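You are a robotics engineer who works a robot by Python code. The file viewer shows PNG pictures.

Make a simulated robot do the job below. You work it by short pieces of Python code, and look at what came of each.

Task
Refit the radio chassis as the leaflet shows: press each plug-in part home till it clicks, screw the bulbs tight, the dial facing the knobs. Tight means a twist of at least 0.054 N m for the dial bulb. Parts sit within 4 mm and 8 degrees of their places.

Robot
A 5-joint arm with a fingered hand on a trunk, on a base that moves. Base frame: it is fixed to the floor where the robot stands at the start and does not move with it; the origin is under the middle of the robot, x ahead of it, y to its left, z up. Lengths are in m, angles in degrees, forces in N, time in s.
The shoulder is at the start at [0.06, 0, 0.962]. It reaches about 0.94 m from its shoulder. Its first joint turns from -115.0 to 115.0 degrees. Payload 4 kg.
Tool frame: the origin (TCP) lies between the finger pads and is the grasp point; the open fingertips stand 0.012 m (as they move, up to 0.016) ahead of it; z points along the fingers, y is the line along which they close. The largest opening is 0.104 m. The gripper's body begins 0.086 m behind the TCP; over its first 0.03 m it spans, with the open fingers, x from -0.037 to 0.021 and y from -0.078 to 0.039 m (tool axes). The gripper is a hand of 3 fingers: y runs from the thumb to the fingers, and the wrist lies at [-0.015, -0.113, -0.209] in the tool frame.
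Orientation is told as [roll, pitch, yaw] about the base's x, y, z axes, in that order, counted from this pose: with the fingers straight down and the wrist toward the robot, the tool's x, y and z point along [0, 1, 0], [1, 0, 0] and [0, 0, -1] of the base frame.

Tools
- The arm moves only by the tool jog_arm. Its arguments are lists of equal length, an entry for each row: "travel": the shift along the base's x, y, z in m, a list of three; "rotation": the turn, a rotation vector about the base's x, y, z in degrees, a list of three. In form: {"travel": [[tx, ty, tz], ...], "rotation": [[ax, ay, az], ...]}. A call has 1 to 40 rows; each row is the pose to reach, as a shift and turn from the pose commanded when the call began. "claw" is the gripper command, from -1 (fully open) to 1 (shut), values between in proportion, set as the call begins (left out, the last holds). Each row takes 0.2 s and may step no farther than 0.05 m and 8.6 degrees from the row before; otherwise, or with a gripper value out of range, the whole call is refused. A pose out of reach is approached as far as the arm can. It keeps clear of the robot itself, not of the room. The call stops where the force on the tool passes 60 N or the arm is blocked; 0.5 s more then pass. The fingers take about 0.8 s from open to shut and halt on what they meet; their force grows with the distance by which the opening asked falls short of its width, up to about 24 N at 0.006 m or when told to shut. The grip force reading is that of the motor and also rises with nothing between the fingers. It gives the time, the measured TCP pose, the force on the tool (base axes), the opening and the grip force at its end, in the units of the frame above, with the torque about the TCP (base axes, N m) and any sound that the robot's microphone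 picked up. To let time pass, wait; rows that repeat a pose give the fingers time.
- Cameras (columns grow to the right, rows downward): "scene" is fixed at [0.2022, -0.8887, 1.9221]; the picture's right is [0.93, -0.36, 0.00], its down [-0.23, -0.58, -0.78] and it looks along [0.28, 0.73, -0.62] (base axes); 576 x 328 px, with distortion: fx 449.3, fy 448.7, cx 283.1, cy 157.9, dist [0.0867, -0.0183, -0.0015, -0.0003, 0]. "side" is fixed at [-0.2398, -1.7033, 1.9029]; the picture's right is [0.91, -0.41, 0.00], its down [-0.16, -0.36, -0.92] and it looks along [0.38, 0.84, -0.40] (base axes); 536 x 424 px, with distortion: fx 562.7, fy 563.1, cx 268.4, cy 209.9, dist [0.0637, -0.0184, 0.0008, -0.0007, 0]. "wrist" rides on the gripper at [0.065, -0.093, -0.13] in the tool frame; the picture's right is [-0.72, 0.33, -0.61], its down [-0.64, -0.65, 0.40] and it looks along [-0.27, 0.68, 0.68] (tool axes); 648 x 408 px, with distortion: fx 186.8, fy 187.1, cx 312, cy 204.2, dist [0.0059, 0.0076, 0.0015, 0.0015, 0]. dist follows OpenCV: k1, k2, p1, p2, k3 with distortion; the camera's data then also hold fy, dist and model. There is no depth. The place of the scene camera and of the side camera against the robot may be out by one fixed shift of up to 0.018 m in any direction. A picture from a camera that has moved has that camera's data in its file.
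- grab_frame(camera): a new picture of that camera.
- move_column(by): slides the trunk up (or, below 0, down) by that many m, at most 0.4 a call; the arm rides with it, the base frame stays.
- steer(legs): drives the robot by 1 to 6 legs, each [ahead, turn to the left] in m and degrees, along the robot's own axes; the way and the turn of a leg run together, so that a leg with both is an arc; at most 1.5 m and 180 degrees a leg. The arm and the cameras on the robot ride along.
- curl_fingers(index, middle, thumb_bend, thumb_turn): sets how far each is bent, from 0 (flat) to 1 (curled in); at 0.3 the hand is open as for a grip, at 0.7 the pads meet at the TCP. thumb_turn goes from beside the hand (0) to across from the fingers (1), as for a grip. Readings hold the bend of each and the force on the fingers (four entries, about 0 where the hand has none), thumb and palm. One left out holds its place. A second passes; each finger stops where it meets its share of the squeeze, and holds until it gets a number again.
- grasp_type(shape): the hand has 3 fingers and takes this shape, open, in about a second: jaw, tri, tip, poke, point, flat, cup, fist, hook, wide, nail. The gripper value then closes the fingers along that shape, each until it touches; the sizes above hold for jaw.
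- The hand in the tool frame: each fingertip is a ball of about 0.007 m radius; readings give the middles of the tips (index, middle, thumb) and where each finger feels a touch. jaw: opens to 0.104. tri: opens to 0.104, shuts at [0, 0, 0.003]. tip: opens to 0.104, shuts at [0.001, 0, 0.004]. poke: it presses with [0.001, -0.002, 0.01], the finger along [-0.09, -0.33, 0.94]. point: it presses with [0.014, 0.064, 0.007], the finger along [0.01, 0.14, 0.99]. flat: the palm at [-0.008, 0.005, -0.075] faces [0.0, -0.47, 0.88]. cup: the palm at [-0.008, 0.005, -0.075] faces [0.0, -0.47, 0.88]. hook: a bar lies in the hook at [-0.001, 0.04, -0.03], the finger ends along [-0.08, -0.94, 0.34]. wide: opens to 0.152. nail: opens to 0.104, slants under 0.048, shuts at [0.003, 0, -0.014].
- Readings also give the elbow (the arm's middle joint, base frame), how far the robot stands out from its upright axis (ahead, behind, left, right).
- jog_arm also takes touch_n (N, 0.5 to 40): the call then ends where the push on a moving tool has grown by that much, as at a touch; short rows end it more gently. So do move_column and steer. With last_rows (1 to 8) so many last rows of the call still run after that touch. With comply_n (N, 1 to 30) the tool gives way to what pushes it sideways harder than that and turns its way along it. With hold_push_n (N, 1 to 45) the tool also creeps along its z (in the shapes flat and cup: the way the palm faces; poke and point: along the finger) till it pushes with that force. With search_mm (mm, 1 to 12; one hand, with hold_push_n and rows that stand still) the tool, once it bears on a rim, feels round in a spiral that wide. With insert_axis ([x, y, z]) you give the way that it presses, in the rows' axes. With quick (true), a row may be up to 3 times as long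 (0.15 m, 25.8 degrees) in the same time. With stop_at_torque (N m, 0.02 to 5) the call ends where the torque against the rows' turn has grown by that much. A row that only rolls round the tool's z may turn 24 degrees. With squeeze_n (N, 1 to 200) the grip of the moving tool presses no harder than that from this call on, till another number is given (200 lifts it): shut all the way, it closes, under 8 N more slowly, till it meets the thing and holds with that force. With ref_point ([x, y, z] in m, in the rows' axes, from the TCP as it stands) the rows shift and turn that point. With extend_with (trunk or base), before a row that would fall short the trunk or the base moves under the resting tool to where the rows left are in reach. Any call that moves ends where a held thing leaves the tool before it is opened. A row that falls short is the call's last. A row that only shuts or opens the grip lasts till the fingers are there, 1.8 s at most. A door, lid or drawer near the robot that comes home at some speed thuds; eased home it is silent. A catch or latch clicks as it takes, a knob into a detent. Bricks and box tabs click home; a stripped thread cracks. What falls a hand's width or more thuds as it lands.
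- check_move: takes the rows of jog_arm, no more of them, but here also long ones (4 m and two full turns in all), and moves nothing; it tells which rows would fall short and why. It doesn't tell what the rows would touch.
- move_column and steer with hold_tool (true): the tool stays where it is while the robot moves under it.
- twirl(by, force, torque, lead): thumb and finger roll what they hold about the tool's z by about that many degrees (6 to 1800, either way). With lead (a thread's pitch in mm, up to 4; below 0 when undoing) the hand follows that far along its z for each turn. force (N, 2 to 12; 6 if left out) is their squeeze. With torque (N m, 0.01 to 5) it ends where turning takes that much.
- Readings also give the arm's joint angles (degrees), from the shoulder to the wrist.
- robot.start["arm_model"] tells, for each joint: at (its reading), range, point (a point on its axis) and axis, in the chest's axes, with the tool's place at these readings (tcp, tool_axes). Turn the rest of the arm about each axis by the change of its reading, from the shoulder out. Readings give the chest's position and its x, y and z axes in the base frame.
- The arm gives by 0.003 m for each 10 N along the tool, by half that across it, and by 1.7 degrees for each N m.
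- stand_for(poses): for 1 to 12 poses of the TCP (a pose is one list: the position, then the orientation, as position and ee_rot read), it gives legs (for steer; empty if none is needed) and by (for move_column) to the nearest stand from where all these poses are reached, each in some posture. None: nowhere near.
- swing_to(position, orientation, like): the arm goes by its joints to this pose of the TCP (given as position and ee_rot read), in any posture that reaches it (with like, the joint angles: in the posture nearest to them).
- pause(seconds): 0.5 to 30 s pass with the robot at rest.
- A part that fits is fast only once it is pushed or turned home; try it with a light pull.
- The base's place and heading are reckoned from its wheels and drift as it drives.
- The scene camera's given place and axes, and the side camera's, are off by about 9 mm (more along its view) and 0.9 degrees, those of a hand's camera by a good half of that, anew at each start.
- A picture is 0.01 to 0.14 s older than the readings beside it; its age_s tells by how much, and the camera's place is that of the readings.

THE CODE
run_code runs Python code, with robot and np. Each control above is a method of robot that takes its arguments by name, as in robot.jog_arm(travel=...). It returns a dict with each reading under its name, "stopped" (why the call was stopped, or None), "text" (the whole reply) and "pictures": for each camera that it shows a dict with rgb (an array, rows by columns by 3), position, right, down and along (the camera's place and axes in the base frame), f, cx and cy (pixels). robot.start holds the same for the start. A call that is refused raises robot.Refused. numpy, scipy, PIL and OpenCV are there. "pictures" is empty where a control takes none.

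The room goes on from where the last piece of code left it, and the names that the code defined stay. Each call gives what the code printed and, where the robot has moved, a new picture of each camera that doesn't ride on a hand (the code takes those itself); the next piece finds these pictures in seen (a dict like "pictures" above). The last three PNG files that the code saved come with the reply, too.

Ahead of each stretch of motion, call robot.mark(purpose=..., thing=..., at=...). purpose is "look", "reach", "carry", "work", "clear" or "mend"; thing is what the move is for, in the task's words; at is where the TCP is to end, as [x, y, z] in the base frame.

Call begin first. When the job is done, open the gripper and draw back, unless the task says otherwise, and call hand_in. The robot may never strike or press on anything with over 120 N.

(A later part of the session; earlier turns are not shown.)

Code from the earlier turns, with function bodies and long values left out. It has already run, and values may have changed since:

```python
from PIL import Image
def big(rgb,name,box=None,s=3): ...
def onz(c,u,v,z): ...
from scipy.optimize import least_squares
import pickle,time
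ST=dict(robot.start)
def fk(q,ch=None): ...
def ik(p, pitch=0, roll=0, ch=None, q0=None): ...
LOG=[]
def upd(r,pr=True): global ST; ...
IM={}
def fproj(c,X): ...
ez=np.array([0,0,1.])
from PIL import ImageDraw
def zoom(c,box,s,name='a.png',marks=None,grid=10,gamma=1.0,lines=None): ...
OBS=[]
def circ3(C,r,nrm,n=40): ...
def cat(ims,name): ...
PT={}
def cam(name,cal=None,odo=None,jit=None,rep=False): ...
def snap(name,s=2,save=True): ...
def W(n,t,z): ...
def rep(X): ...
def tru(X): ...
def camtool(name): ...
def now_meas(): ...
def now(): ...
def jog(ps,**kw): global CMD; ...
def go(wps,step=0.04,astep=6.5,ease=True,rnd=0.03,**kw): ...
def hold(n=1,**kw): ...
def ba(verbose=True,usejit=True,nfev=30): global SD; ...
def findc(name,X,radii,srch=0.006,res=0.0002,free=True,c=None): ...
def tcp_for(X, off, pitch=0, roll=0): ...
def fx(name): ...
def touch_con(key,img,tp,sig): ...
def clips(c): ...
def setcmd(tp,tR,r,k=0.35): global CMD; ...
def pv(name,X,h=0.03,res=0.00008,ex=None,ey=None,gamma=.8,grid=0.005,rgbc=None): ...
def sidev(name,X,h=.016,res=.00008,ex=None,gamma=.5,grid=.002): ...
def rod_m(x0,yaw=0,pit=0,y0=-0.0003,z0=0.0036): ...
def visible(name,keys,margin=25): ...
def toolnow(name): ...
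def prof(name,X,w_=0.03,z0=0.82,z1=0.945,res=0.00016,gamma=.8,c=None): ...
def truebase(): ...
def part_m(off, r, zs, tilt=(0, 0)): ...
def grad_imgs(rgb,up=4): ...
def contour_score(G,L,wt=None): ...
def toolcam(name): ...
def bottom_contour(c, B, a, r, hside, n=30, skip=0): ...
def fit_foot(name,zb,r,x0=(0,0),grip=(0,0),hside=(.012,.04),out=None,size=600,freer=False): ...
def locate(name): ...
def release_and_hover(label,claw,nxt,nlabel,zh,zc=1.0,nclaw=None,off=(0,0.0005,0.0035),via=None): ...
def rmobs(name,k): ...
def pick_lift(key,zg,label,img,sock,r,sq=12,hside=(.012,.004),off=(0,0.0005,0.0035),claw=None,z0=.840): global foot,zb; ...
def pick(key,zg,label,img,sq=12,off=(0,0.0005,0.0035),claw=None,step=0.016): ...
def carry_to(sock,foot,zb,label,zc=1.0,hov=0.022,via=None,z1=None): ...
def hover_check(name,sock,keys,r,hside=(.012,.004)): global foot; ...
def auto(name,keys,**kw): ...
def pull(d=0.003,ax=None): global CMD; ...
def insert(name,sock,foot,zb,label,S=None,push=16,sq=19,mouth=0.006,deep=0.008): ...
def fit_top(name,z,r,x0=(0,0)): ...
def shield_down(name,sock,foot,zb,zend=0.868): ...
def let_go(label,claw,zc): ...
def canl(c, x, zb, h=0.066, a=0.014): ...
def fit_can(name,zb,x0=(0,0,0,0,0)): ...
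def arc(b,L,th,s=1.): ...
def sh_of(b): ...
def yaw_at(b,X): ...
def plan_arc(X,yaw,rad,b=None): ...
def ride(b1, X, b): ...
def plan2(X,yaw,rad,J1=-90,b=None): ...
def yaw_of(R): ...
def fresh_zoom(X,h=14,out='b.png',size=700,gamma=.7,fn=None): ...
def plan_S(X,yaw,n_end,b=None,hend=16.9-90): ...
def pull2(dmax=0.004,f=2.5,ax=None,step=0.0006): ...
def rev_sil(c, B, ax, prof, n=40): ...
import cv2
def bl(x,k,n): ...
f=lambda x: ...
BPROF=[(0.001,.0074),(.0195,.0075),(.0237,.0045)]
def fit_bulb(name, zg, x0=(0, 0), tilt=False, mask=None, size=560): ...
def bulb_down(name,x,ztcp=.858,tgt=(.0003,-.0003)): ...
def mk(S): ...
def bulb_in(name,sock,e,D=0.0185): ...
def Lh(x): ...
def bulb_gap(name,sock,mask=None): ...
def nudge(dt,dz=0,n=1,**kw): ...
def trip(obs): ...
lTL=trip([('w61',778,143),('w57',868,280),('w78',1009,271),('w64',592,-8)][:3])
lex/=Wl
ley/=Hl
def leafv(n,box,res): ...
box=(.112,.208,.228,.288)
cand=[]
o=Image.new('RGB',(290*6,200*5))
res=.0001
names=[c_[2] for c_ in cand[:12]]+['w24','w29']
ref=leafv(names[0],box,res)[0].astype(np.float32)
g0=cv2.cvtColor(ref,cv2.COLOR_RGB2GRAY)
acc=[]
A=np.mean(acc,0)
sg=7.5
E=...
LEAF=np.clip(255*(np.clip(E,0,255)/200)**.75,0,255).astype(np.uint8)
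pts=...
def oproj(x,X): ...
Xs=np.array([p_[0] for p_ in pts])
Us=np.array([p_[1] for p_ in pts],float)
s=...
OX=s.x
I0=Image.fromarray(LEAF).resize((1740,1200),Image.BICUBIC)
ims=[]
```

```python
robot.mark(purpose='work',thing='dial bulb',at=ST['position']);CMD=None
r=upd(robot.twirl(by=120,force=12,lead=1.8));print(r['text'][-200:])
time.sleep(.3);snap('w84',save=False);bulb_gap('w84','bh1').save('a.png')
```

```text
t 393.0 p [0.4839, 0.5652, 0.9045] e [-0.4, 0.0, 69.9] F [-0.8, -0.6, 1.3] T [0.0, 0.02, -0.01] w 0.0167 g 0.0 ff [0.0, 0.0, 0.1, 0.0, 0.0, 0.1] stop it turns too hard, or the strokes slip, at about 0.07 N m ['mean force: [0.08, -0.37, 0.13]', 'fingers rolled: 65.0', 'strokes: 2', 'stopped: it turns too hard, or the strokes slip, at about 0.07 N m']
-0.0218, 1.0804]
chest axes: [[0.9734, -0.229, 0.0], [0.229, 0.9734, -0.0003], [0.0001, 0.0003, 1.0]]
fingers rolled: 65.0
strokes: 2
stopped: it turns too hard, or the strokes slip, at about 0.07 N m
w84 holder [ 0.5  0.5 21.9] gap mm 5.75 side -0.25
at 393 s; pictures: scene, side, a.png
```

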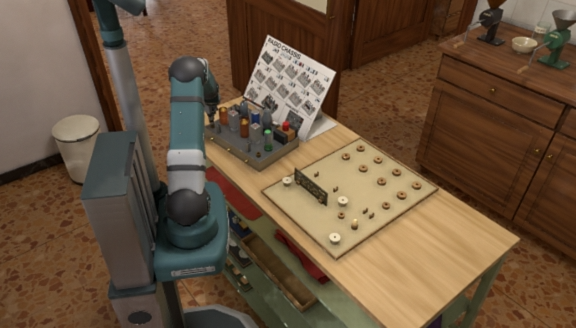

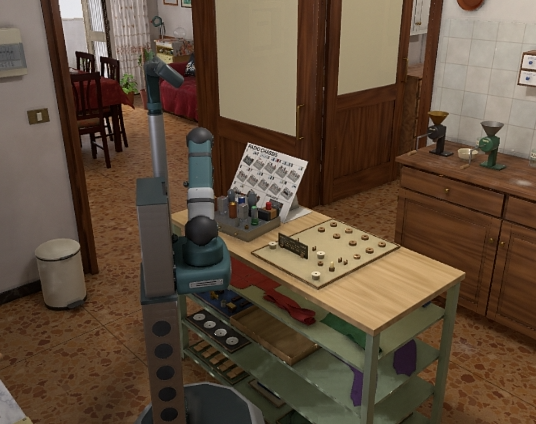

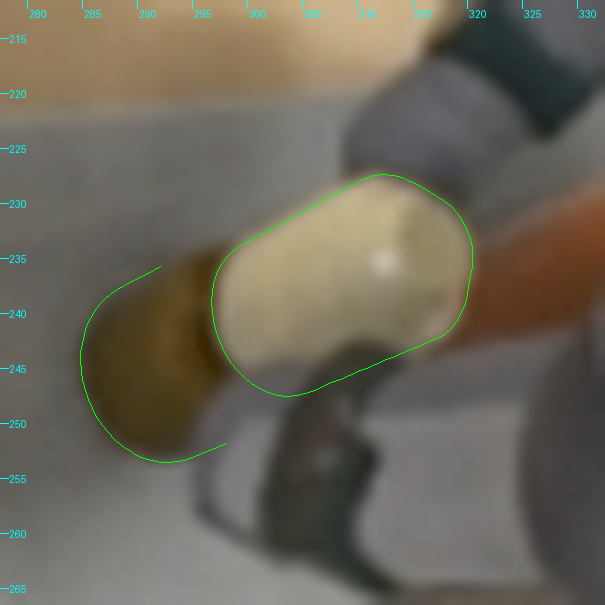

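```python
def roll_pose(P,off,q5):
    # pose with last joint q5, closing line level, tool point off at reckoned point P
    def res(a):
        p=tcp_for(tru(P),off,a[0],q5);return [fk(ik(p,a[0],q5)[0])[1][2,1]]
    a=least_squares(res,[0.],x_scale=10,diff_step=None,xtol=1e-6).x[0];p=tcp_for(tru(P),off,a,q5);q,_=ik(p,a,q5);return p,fk(q)[1],a,q
off=np.array([.0005,-.0005,.0035]);pm,Rm=now_meas();P=np.array([.4841,.5652,.9045])+Rm@off
for q5 in(0,-10,-20,-30): p_,R_,a,q=roll_pose(P,off,q5);print(q5,p_,round(a,1),q,'yaw',round(yaw_of(R_),1),'tilt',round(np.degrees(np.arccos(-R_[2,2])),1))
print(np.std([l['wrist_torque'] for l in LOG if l.get('grip_force',1)<.3],0),np.mean([l['wrist_torque'] for l in LOG if l.get('grip_force',1)<.3],0))
```

```text
0 [0.4841 0.5652 0.9045] 0.0 [-82.6021  37.606   95.0238  10.3609   0.    ] yaw 69.4 tilt 0.0
-10 [0.4837 0.5654 0.9045] 0.4 [-83.2152  37.5952  94.9514  10.0207 -10.    ] yaw 78.0 tilt 6.1
-20 [0.4833 0.5654 0.9045] 1.7 [-83.8522  37.256   95.9824   8.0241 -20.    ] yaw 86.5 tilt 12.4
-30 [0.4828 0.5653 0.9045] 4.0 [-84.4941  36.6347  98.1555   4.1704 -30.    ] yaw 94.8 tilt 19.2
[0.0178 0.019  0.0203] [-0.0038  0.0015 -0.0032]
at 393 s; pictures: none, as the robot has not moved
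```

```python
def roll_rows(P,off,qs): return [roll_pose(P,off,q)[:2] for q in qs]
CMD=None
r=jog(roll_rows(P,off,[-3,-9,-16,-22,-26,-28]),claw=.56);time.sleep(.4)
snap('w85',save=False);c=toolcam('w85');p,R=camtool('w85');S=R.T@(PT['bh1']-p);ax=R.T@ez
print('axis at tip height',S+ax*((.0035-S[2])/ax[2]))
zoom(c,(270,205,345,280),10,'a.png',gamma=.7,grid=5,lines=[rev_sil(c,S+ax*.0055,ax,BPROF),rev_sil(c,S-ax*.0135,ax,[(0,.009),(.0135,.009)])],marks=fproj(c,np.array(ST['fingertips'])))
```

```text
t 394.5 p [0.4818, 0.5667, 0.906] e [-17.5, 0.1, 92.9] F [0.3, -0.9, -0.1] T [0.01, 0.0, 0.01] w 0.0211 g 0.0 ff [0.0, 0.0, 0.0, 0.0, 0.0, 0.0] stop None ["joints allow a turn about the tool's z of: [0.0, 0.0]"]
axis at tip height [ 0.0026 -0.001   0.0035]
at 394 s; pictures: scene, side, a.png
```

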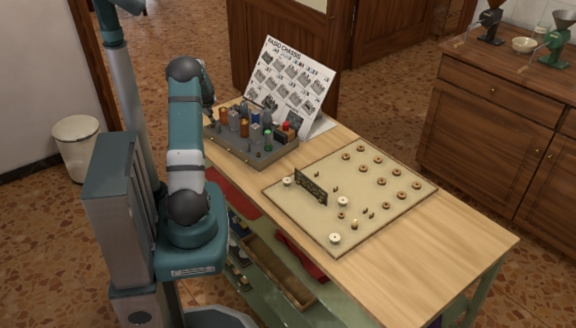

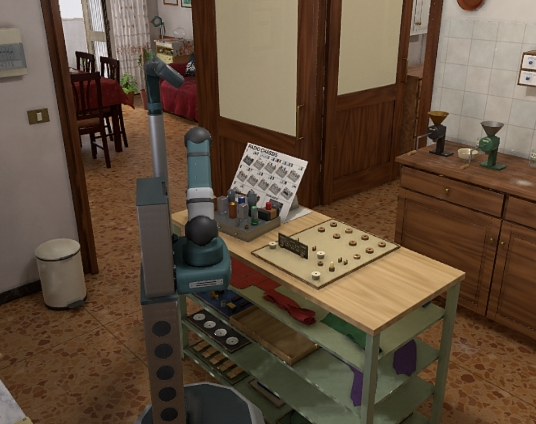

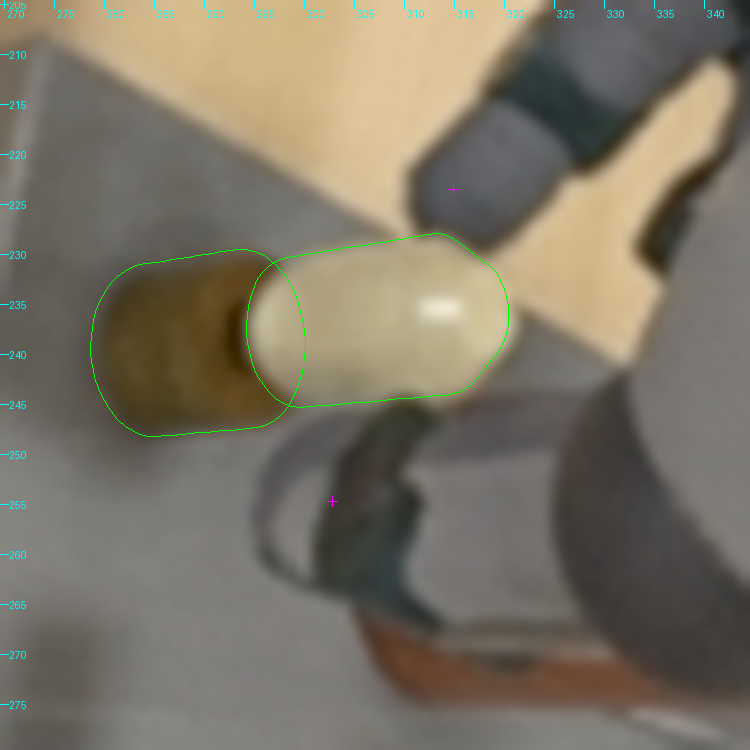

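```python
r=hold(2,claw=1,squeeze_n=16);print(ST['fingertips'])
r=jog(roll_rows(P,off,np.arange(-25.5,0.1,2.55)),stop_at_torque=0.085);print(ST['fingertips'],ST['joint angles'])
```

```text
t 396.0 p [0.4826, 0.5645, 0.9049] e [-17.3, 0.0, 92.8] F [1.9, -0.7, 0.5] T [0.0, -0.02, -0.02] w 0.0094 g 15.6 ff [14.5, 0.0, 0.1, 0.0, 14.7, 0.1] stop None ['mean force: [1.43, -0.25, 0.29]', 'touch: [[0.0015, 0.0069, 0.0029], -, [0.0018, -0.0082, 0.0014]]', "joints allow a turn about the tool's z of: [0.0, 0.0]"]
[[0.0012, 0.0106, 0.0046], [-0.0079, -0.0027, -0.0544], [-0.0003, -0.0122, 0.0025]]
t 399.3 p [0.4842, 0.5648, 0.9041] e [-0.1, -0.4, 69.3] F [2.7, -1.7, 0.6] T [0.02, -0.02, 0.06] w 0.0085 g 15.7 ff [12.4, 0.0, 0.0, 0.0, 16.1, 0.1] stop None ['touch: [[0.0022, 0.007, 0.0035], -, [0.0005, -0.0075, 0.0018]]', "joints allow a turn about the tool's z of: [0.0, 0.0]"]
[[0.001, 0.0097, 0.004], [-0.0078, -0.0017, -0.0591], [-0.0007, -0.0123, 0.0037]] [-82.6, 37.6, 0.0, 95.3, 0.0, 9.7, 0.1]
at 399 s; pictures: scene, side
```

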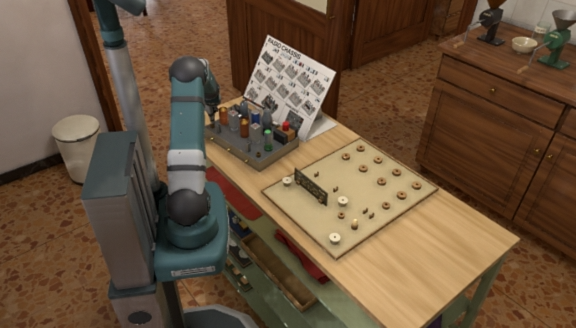

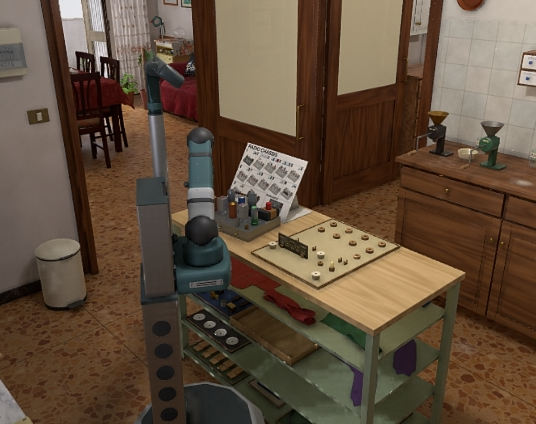

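```python
g=robot.grab_frame(camera='side');print([k for k in g.keys()]);print(g['text'][:300])
Ts=[]
if 'wrist_torque' in g:
    for i in range(20): Ts.append(robot.grab_frame(camera='side')['wrist_torque'])
    print(np.array(Ts)[:,2],np.mean(Ts,0))
```

```text
['stopped', 'text', 'taken', 'pictures']
taken
at 399 s; pictures: none, as the robot has not moved
```

```python
Ts=[]
for i in range(6):
    r=upd(robot.pause(seconds=0.5),pr=False);Ts.append(r['wrist_torque']);
print(np.array(Ts),np.mean(Ts,0),r['force'],r['fingertips'],[l for l in r['text'].split('\n') if 'mean' in l])
```

```text
[[ 0.02 -0.05  0.1 ]
 [-0.03 -0.03  0.04]
 [ 0.01 -0.06  0.11]
 [-0.01 -0.09  0.1 ]
 [ 0.03 -0.06  0.08]
 [-0.05 -0.02  0.03]] [-0.005  -0.0517  0.0767] [7.6, -5.6, 0.1] [[0.001, 0.0097, 0.004], [-0.0078, -0.0017, -0.0591], [0.0015, -0.0123, 0.0031]] ['mean force: [6.74, -5.98, 0.96]']
at 402 s; pictures: scene, side
```

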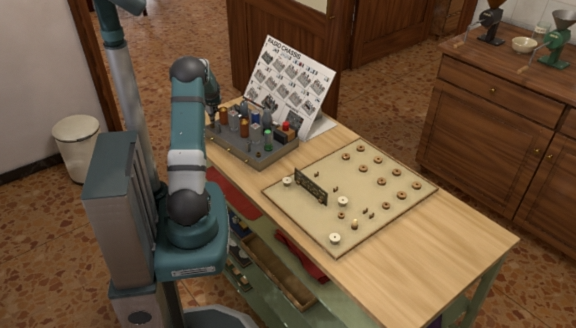

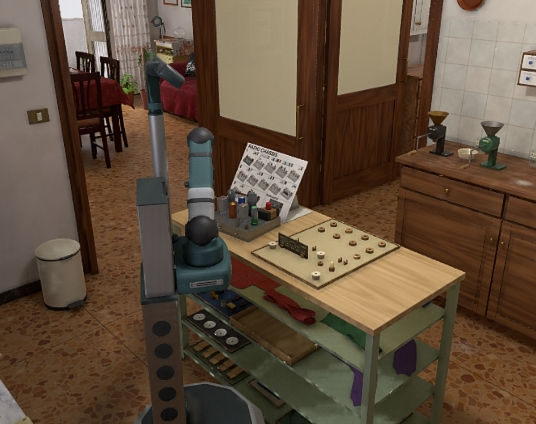

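```python
CMD=None;let_go('dial bulb',0.5,.975);CMD=None;p,R=now()
h=tcp_for(np.r_[PT['bulb2'][:2],.882],(0,0,0.0035))
robot.mark(purpose='reach',thing='dial bulb',at=(h-[0,0,.028]).tolist())
go([np.r_[p[:2],.975],np.r_[rep(W(.63,.15,1))[:2],.975],np.r_[h[:2],.93],h],rnd=0.025,step=.045);time.sleep(.5)
snap('w86',s=2);auto('w86',['knob2','knob3'],srch=.004,out='b.png');ba(False)
p,R=locate('w86');S=R.T@(np.r_[PT['bulb2'][:2],.841]-p);x,I=fit_bulb('w86',S[2],S[:2]);I.save('a.png');print(S,x,'cmd-meas',R.T@(tru(now()[0])-p))
```

```text
t 404.1 p [0.4847, 0.5646, 0.9038] e [0.3, -0.3, 69.2] F [-0.1, 0.0, 0.4] T [0.01, 0.01, -0.01] w 0.0267 g 0.0 ff [0.1, 0.0, 0.0, 0.0, 0.0, 0.0] stop None ['mean force: [1.37, -1.32, 0.39]', "joints allow a turn about the tool's z of: [0.0, 0.0]"]
t 408.6 p [0.771, -0.0823, 0.8873] e [-0.2, 0.3, -6.9] F [0.0, -0.6, -0.3] T [-0.01, -0.02, -0.02] w 0.0268 g 0.1 ff [0.0, 0.1, 0.0, 0.1, 0.0, 0.0] stop None ["joints allow a turn about the tool's z of: [0.0, 0.0]"]
knob2 d(mm) [-0.4  0.6] r [ 2.8 17.1] [207.4 180.2]
knob3 d(mm) [-0.2  0.6] r [ 3. 17.] [287.8 350.3]
[-0.0009  0.0015  0.0461] [-0.001   0.0021] cmd-meas [-0.0005  0.0009  0.001 ]
at 409 s; pictures: scene, side, w86.png, b.png, a.png
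```

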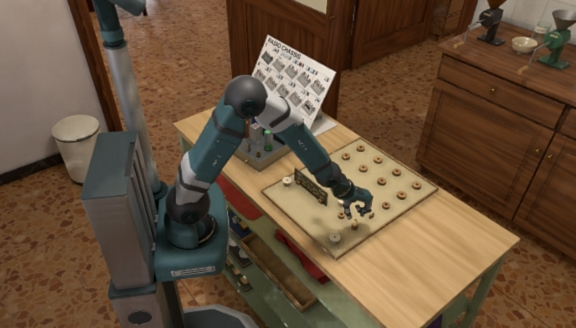

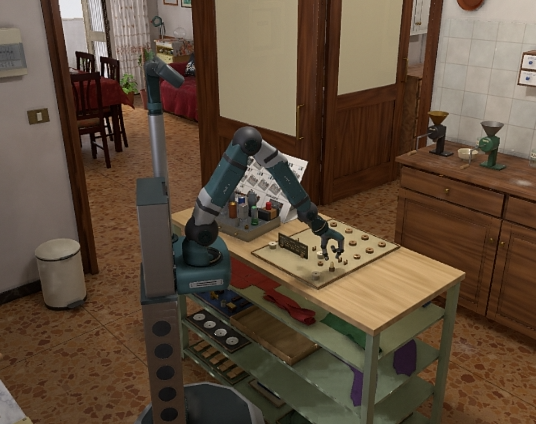

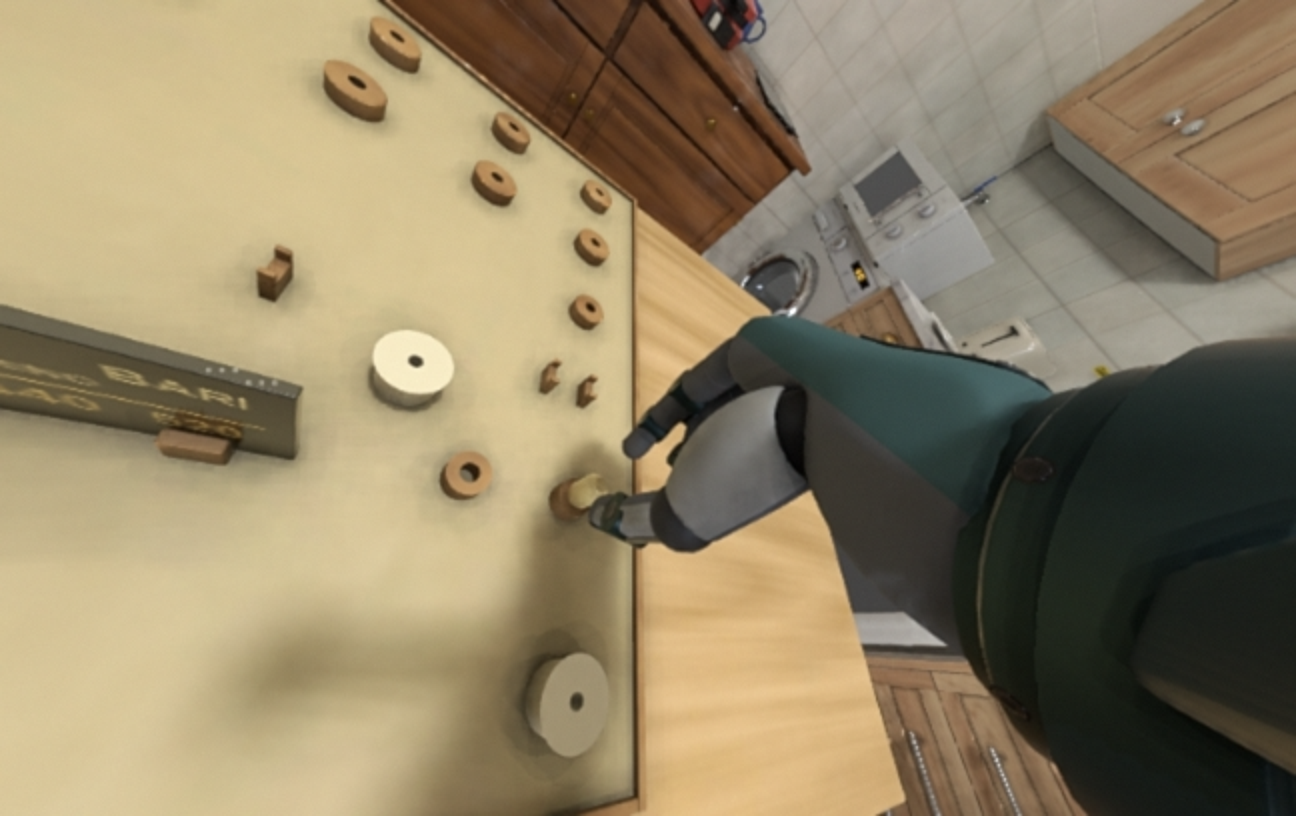

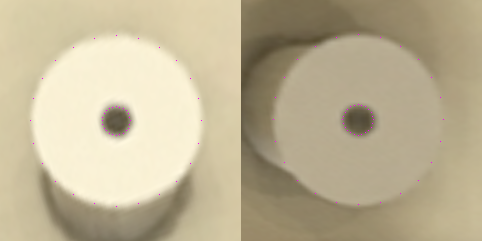

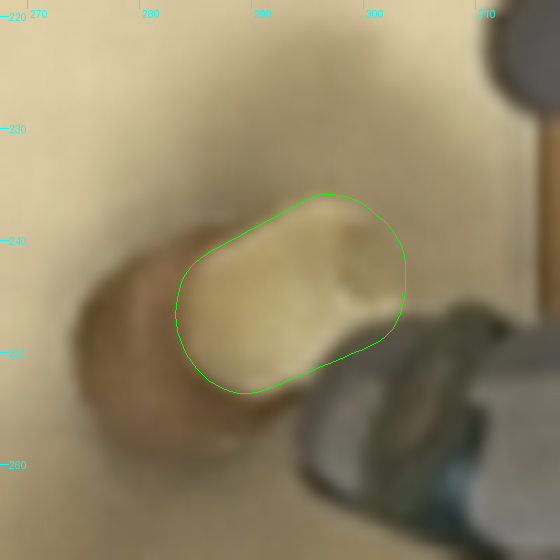

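```python
bulb_down('w86',x,tgt=(.0006,.0002))
snap('w87',save=False);auto('w87',['knob2','knob3'],srch=.003,out='b.png');ba(False)
p,R=locate('w87');S=R.T@(np.r_[PT['bulb2'][:2],.841]-p);x,I=fit_bulb('w87',S[2],S[:2]);print(S,x,ST['fingertips']);I.save('a.png')
```

```text
t 409.7 p [0.7715, -0.0847, 0.8595] e [-0.2, 0.3, -6.9] F [-0.2, 0.1, 0.3] T [-0.01, -0.01, 0.02] w 0.0234 g 0.1 ff [0.0, 0.0, 0.0, 0.0, 0.0, 0.0] stop None ["joints allow a turn about the tool's z of: [0.0, 0.0]"]
knob2 d(mm) [ 0.3 -1.7] r [ 2.9 17.1] [213.7 163.7]
knob3 d(mm) [ 0.3 -1.6] r [ 3. 17.] [306.5 356.2]
[0.     0.0004 0.0177] [-0.0003  0.0009] [[-0.0005, 0.0199, 0.0036], [-0.009, -0.0039, -0.0472], [0.0004, -0.0195, 0.0028]]
at 410 s; pictures: scene, side, b.png, a.png
```

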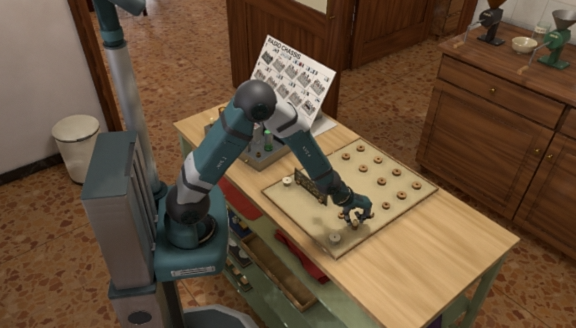

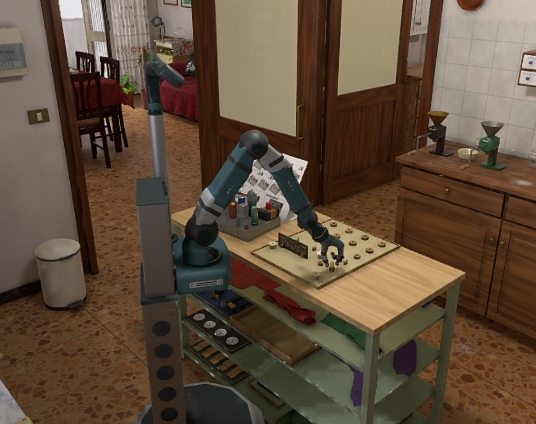

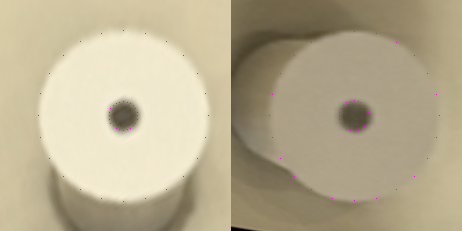

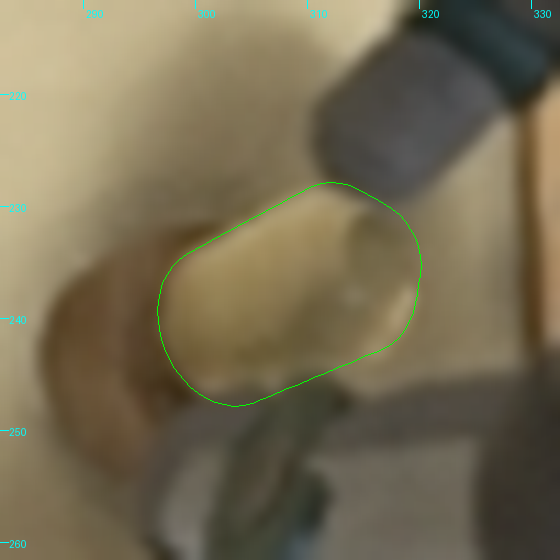

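```python
zg=S[2];zc_=zg+.012
r=hold(3,claw=0.80,squeeze_n=5);print(ST['fingertips'])
p,R=now();robot.mark(purpose='carry',thing='dial bulb',at=rep(PT['bh2']+[0,0,zg]).tolist())
go([p+[0,0,.03]],step=0.012);time.sleep(.4);snap('l_b2',save=False)
p,R=camtool('l_b2')
def gridl(c,x=-.012):
    L=[]
    for y in np.arange(-.05,.061,.01): L.append(fproj(c,np.array([p+R@[x,y,z] for z in(-.07,.01)])))
    for z in np.arange(-.07,.011,.01): L.append(fproj(c,np.array([p+R@[x,y,z] for y in(-.05,.06)])))
    return L
ims=[]
for n in('scene','side'):
    c=dict(fx(n));c['rgb']=np.mean([robot.grab_frame(camera=n)['pictures'][n]['rgb'] for i in range(4)],0).astype(np.uint8);u,v=fproj(c,p+R@[0,.005,-.03])[0].astype(int);h=22
    mk_=[fproj(c,p+R@[-.012,y,z])[0] for y in np.arange(0,.061,.01) for z in np.arange(-.07,.001,.01)]
    ims.append(zoom(c,(u-h,v-h,u+h,v+h),800/2/h,None,gamma=.6,marks=mk_,lines=[fproj(c,circ3(p+R@np.array(t_),.0055,c['along'])) for t_ in ST['fingertips']]))
cat(ims,'a.png');x,I=fit_bulb('l_b2',zg,(.0005,.0),mask=mk);print(x);I.save('b.png')
```

```text
t 411.2 p [0.7714, -0.0847, 0.8597] e [-0.2, 0.3, -6.9] F [0.9, 0.4, 0.3] T [-0.03, -0.01, -0.01] w 0.0133 g 5.4 ff [4.1, 0.1, 0.0, 0.0, 3.8, 0.0] stop None ['mean force: [0.19, -0.11, 0.02]', 'touch: [[0.0011, 0.0069, 0.0046], -, [0.0, -0.0087, 0.0026]]', "joints allow a turn about the tool's z of: [0.0, 0.0]"]
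[[0.0018, 0.0113, 0.0043], [-0.0089, -0.0017, -0.0543], [-0.0001, -0.0142, 0.0018]]
t 412.4 p [0.7715, -0.0848, 0.8889] e [0.0, 0.1, -7.5] F [0.4, 0.0, 0.0] T [-0.01, -0.01, -0.03] w 0.0133 g 4.6 ff [3.8, 0.0, 0.0, 0.0, 3.8, 0.0] stop None ['touch: [[0.0004, 0.0059, 0.0036], -, [0.0001, -0.008, 0.0014]]', "joints allow a turn about the tool's z of: [0.0, 0.0]"]
[-0.0002  0.0011]
at 412 s; pictures: scene, side, a.png, b.png
```

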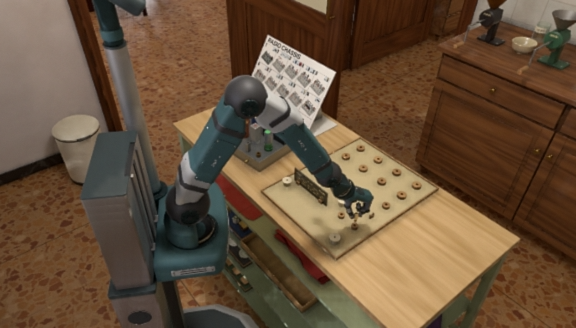

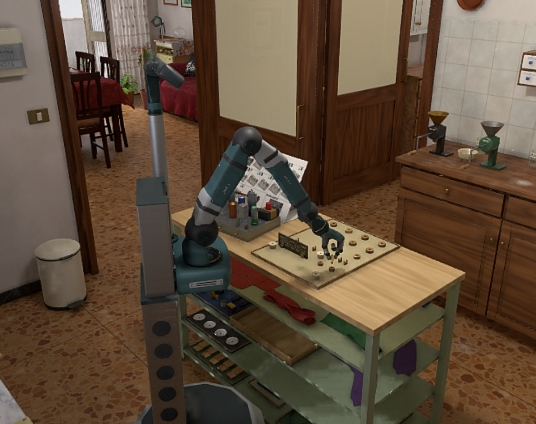

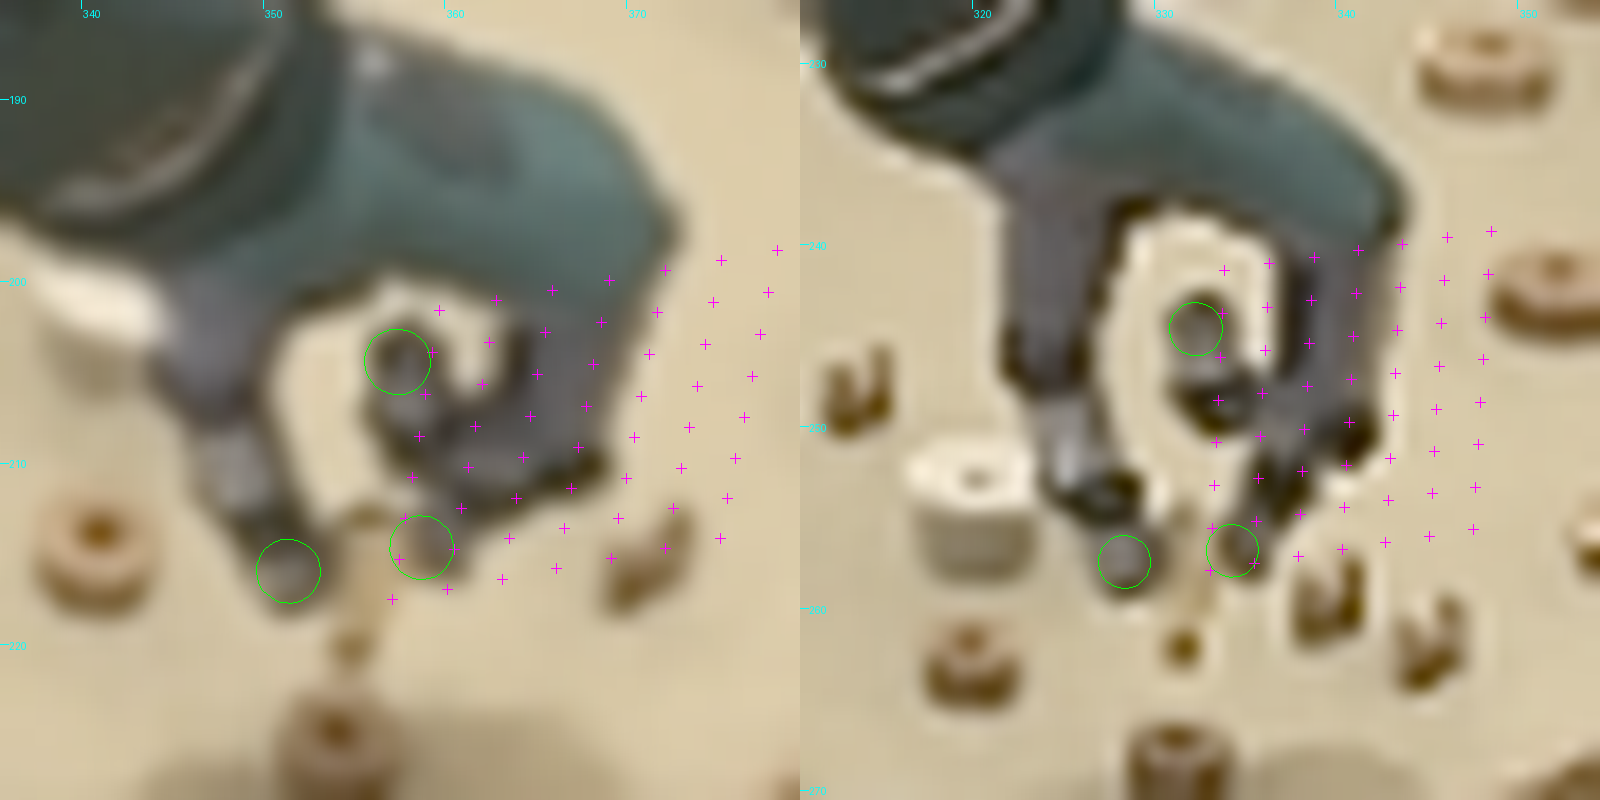

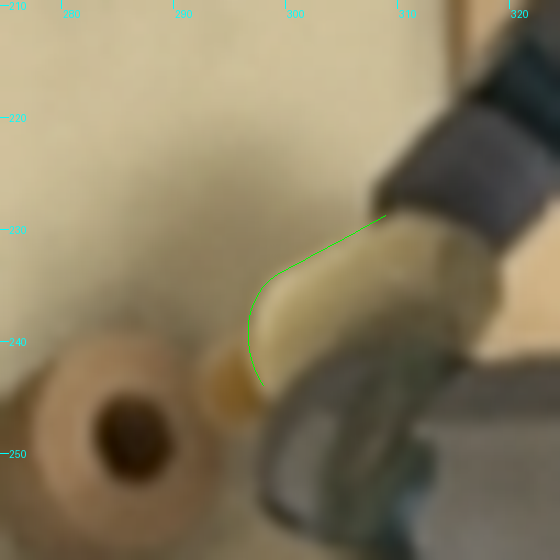

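```python
foot=np.array([-.0003,-.0005])
carry_to('bh2',foot,zc_,'dial bulb',zc=.962,hov=0.009,via=[W(.645,.03,1.0)],z1=0.94)
snap('w88',s=2);auto('w88',['if1s','if2s'],srch=.003,out='b.png')
c=toolcam('w88');p,R=camtool('w88');S=R.T@(PT['bh2']-p);print(S)
Y,uv,rr,I=findc('w88',S,(.0046,.009),.003,c=c);print(Y,uv,rr);x,I=fit_bulb('w88',zg,(.0005,.0),mask=mk);print('glass',x,'cmd-meas',R.T@(tru(now()[0])-p))
L=[rev_sil(c,np.array([x[0]-.0004,x[1]-.0008,zg]),ez,[(0,.0043),(.012,.0043)]),fproj(c,circ3(Y,.009,ez)),fproj(c,circ3(Y,.0046,ez))];zoom(c,(270,212,335,277),14,'a.png',lines=L,gamma=.8,grid=5)
```

```text
t 415.9 p [0.5903, 0.3266, 0.9208] e [-0.2, -0.2, 47.4] F [0.0, -0.1, -1.0] T [-0.02, 0.0, 0.02] w 0.0133 g 4.7 ff [3.8, 0.0, 0.0, 0.0, 3.7, 0.0] stop None ['touch: [[0.0012, 0.0066, 0.004], -, [0.0007, -0.0082, 0.0015]]', "joints allow a turn about the tool's z of: [0.0, 0.0]"]
if1s d(mm) [1.3 3.4] r [3.8] [261.   56.5]
if2s d(mm) [3.7 2.6] r [3.4] [322.6 152.8]
[-0.0006 -0.0012  0.0379]
[-0.0012 -0.0004  0.0379] [291.7804 247.3874] [0.004  0.0086]
glass [0.0063 0.0014] cmd-meas [-0.0006  0.     -0.0002]
at 416 s; pictures: scene, side, w88.png, b.png, a.png
```

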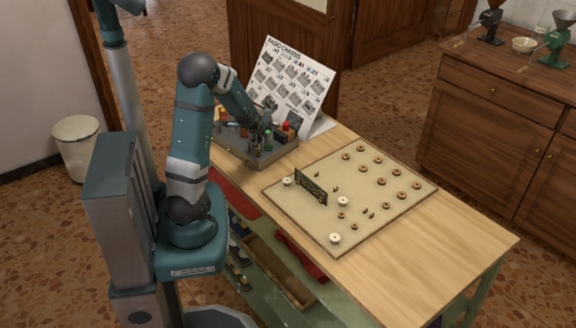

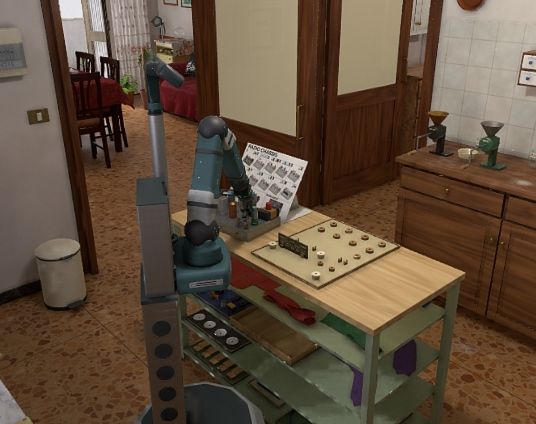

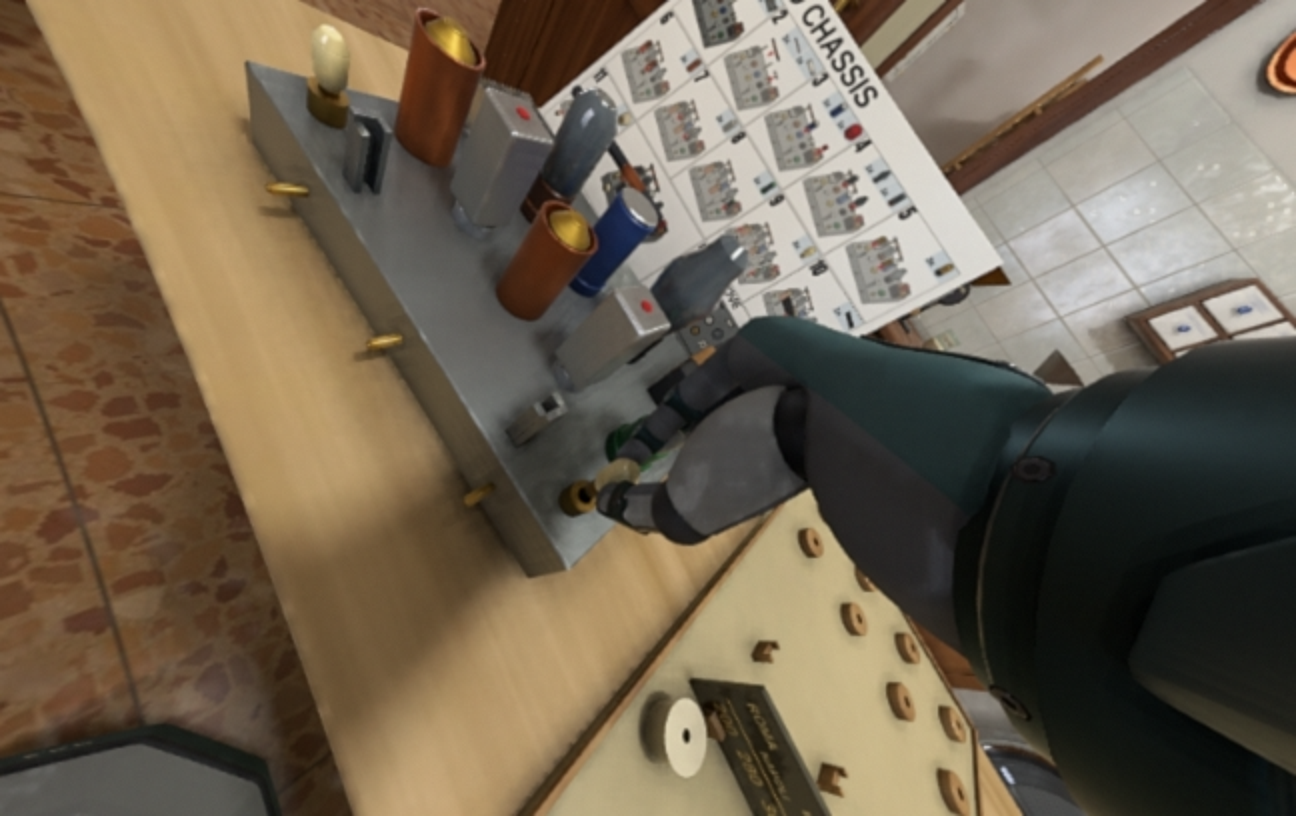

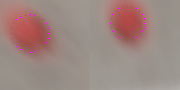

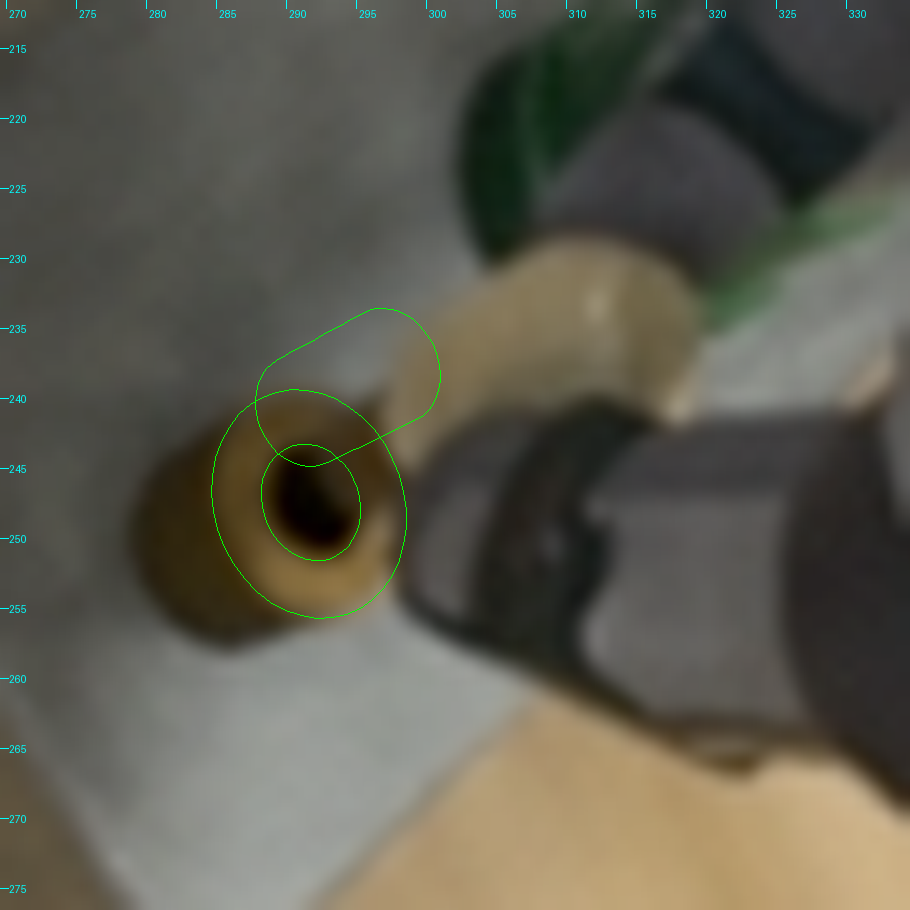

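```python
OBS.append(('w88','bh2',uv[0],uv[1],.3));auto('w88',['if1s','if2s','knob1'],srch=.005,out='b.png');ba(False)
p,R=locate('w88');S=R.T@(PT['bh2']-p);print(S,onz(c,uv[0],uv[1],S[2]),'cmd-meas',R.T@(tru(now()[0])-p))
print('cap2',onz(toolcam('l_b2'),296.3,243.2,zg+.012),'cap1',onz(toolcam('l_b1'),295.6,244.6,.0284))
i1=zoom(toolcam('l_b2'),(285,222,325,257),18,None,gamma=1,grid=5,lines=[fproj(c,circ3(onz(toolcam('l_b2'),296.3,243.2,zg+.012),.0043,ez))]);i2=zoom(c,(285,222,325,257),18,None,gamma=.7,grid=5);cat([i1,i2],'a.png')
```

```text
if1s d(mm) [1.3 3.4] r [3.8] [261.   56.5]
if2s d(mm) [3.7 2.6] r [3.4] [322.6 152.8]
knob1 d(mm) [1.1 1. ] r [ 2.4 17.4] [342.8 367.4]
[-0.0006 -0.0007  0.0373] [-0.001  -0.0008  0.0373] cmd-meas [-0.0006  0.0006 -0.0009]
cap2 [-0.0004  0.002   0.0297] cap1 [ 0.0002 -0.0007  0.0284]
at 416 s; pictures: b.png, a.png
```

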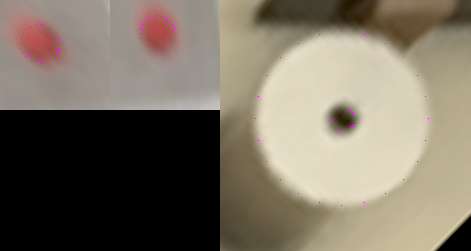

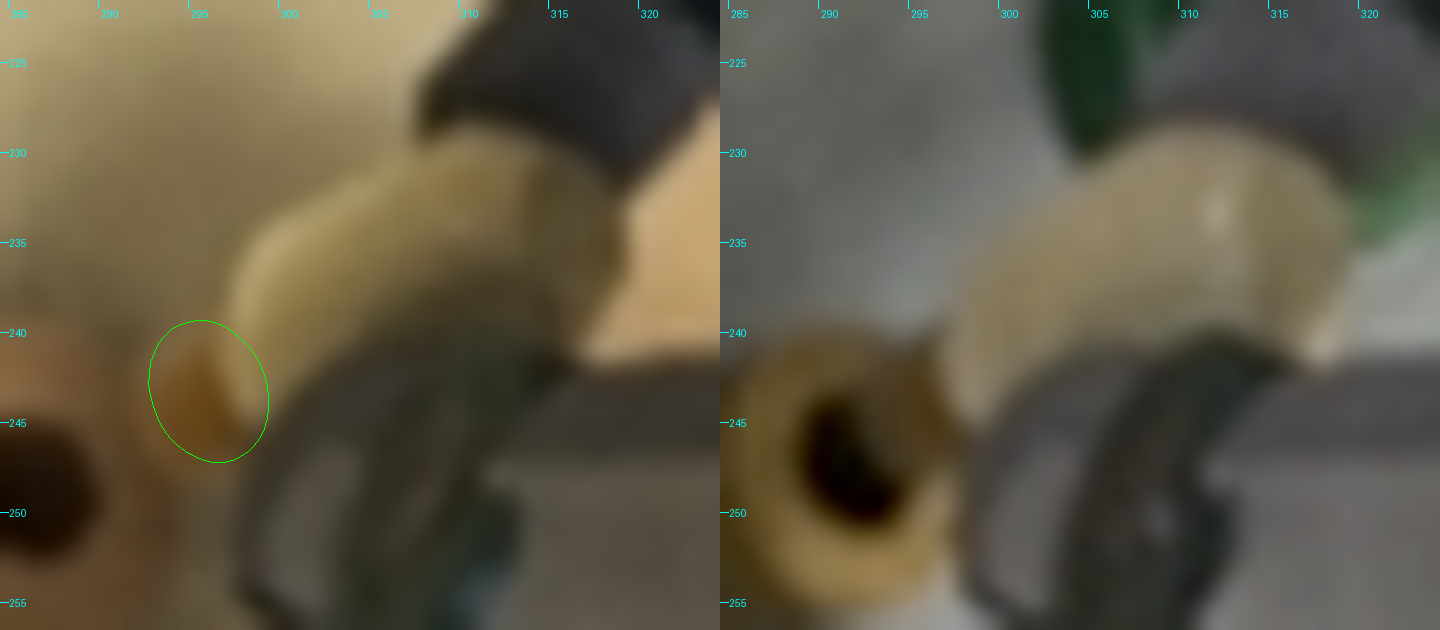

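```python
r=bulb_in('w88','bh2',(-.0002,-.0017),D=.015)
time.sleep(.3);snap('w89',save=False);bulb_gap('w89','bh2',mk).save('a.png')
```

```text
t 417.9 p [0.5877, 0.3251, 0.9122] e [-0.1, -0.4, 47.4] F [0.2, -0.1, 0.1] T [0.03, 0.0, 0.04] w 0.0133 g 4.9 ff [3.9, 0.0, 0.1, 0.0, 3.9, 0.0] stop stopped in row 7: the force on the tool changed by as much as was asked; the commanded pose now lies on the row's line, as far along as the tool got ['touch: [[0.001, 0.0074, 0.0039], -, [0.0014, -0.0082, 0.0022]]', "joints allow a turn about the tool's z of: [0.0, 0.0]", "stopped in row 7: the force on the tool changed by as much as was asked; the commanded pose now lies on the row's line, as far along as the tool got"]
cap end above holder top -0.0012289187181233618 [[0.0018, 0.0113, 0.0043], [-0.0085, -0.0043, -0.0554], [-0.0001, -0.0142, 0.0018]]
w89 holder [-2.2  0.7 28.4] gap mm 9.0 side 1.5
at 418 s; pictures: scene, side, a.png
```

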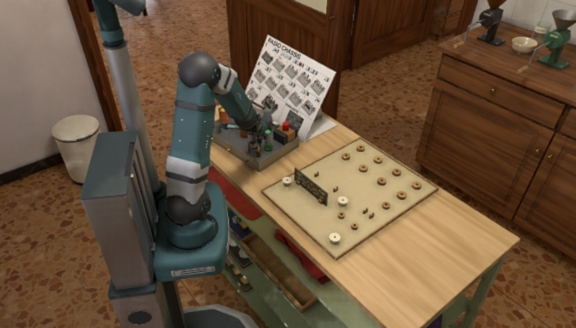

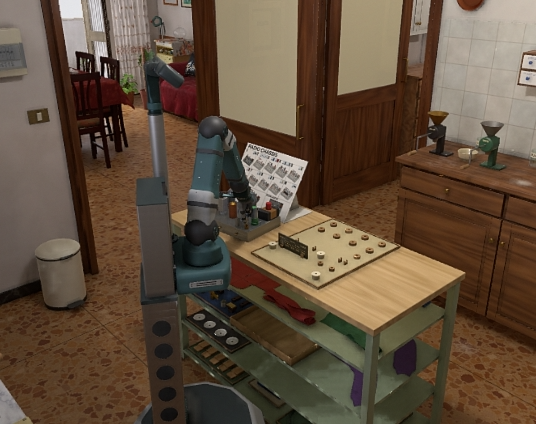

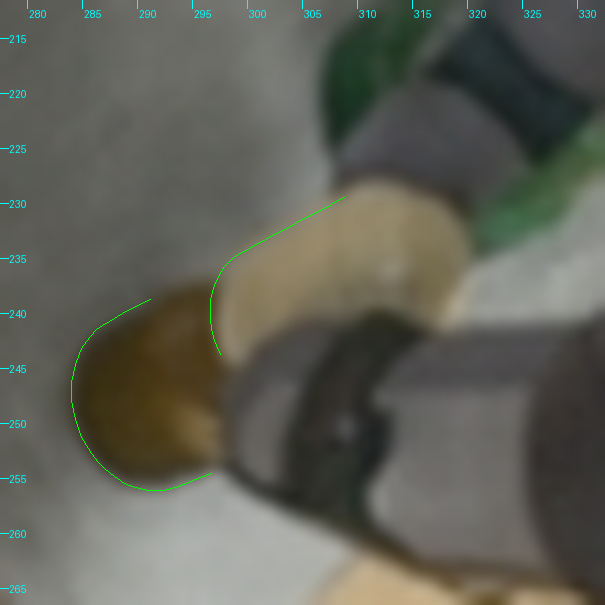

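```python
p,R=now();d=R@np.array([-.0013,0,0]);d[2]=0;Ra=fk(ik(p)[0])[1];Rb=fk(ik(p+d)[0])[1]@Ra.T@R
ps=[(p+d+[0,0,z],Rb) for z in(.0012,.0012,0,-.0012,-.0024,-.0036,-.0048,-.006)]
r=jog(ps,touch_n=2.8);print('cap end above holder top',r['position'][2]-zc_-PT['bh2'][2],ST['fingertips'])
time.sleep(.3);snap('w90',save=False);cat([bulb_gap('w90','bh2',mk),bulb_gap('w79','bh1',mk)],'a.png')
```

```text
t 419.7 p [0.5887, 0.3235, 0.913] e [-0.2, -0.4, 47.4] F [0.2, 0.2, 0.6] T [-0.01, 0.02, 0.01] w 0.0134 g 4.9 ff [4.1, 0.0, 0.1, 0.1, 4.2, 0.0] stop stopped in row 7: the force on the tool changed by as much as was asked; the commanded pose now lies on the row's line, as far along as the tool got ['touch: [[0.0008, 0.0067, 0.0038], -, [0.002, -0.0079, 0.0019]]', "joints allow a turn about the tool's z of: [0.0, 0.0]", "stopped in row 7: the force on the tool changed by as much as was asked; the commanded pose now lies on the row's line, as far along as the tool got"]
cap end above holder top -0.0004289187181233389 [[0.0018, 0.0113, 0.0043], [-0.0085, -0.0043, -0.0554], [-0.0001, -0.0142, 0.0018]]
w90 holder [-1.2  1.  28.2] gap mm 10.5 side 0.75
w79 holder [ 0.6 -0.7 25.2] gap mm 9.25 side 0.0
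at 420 s; pictures: scene, side, a.png
```

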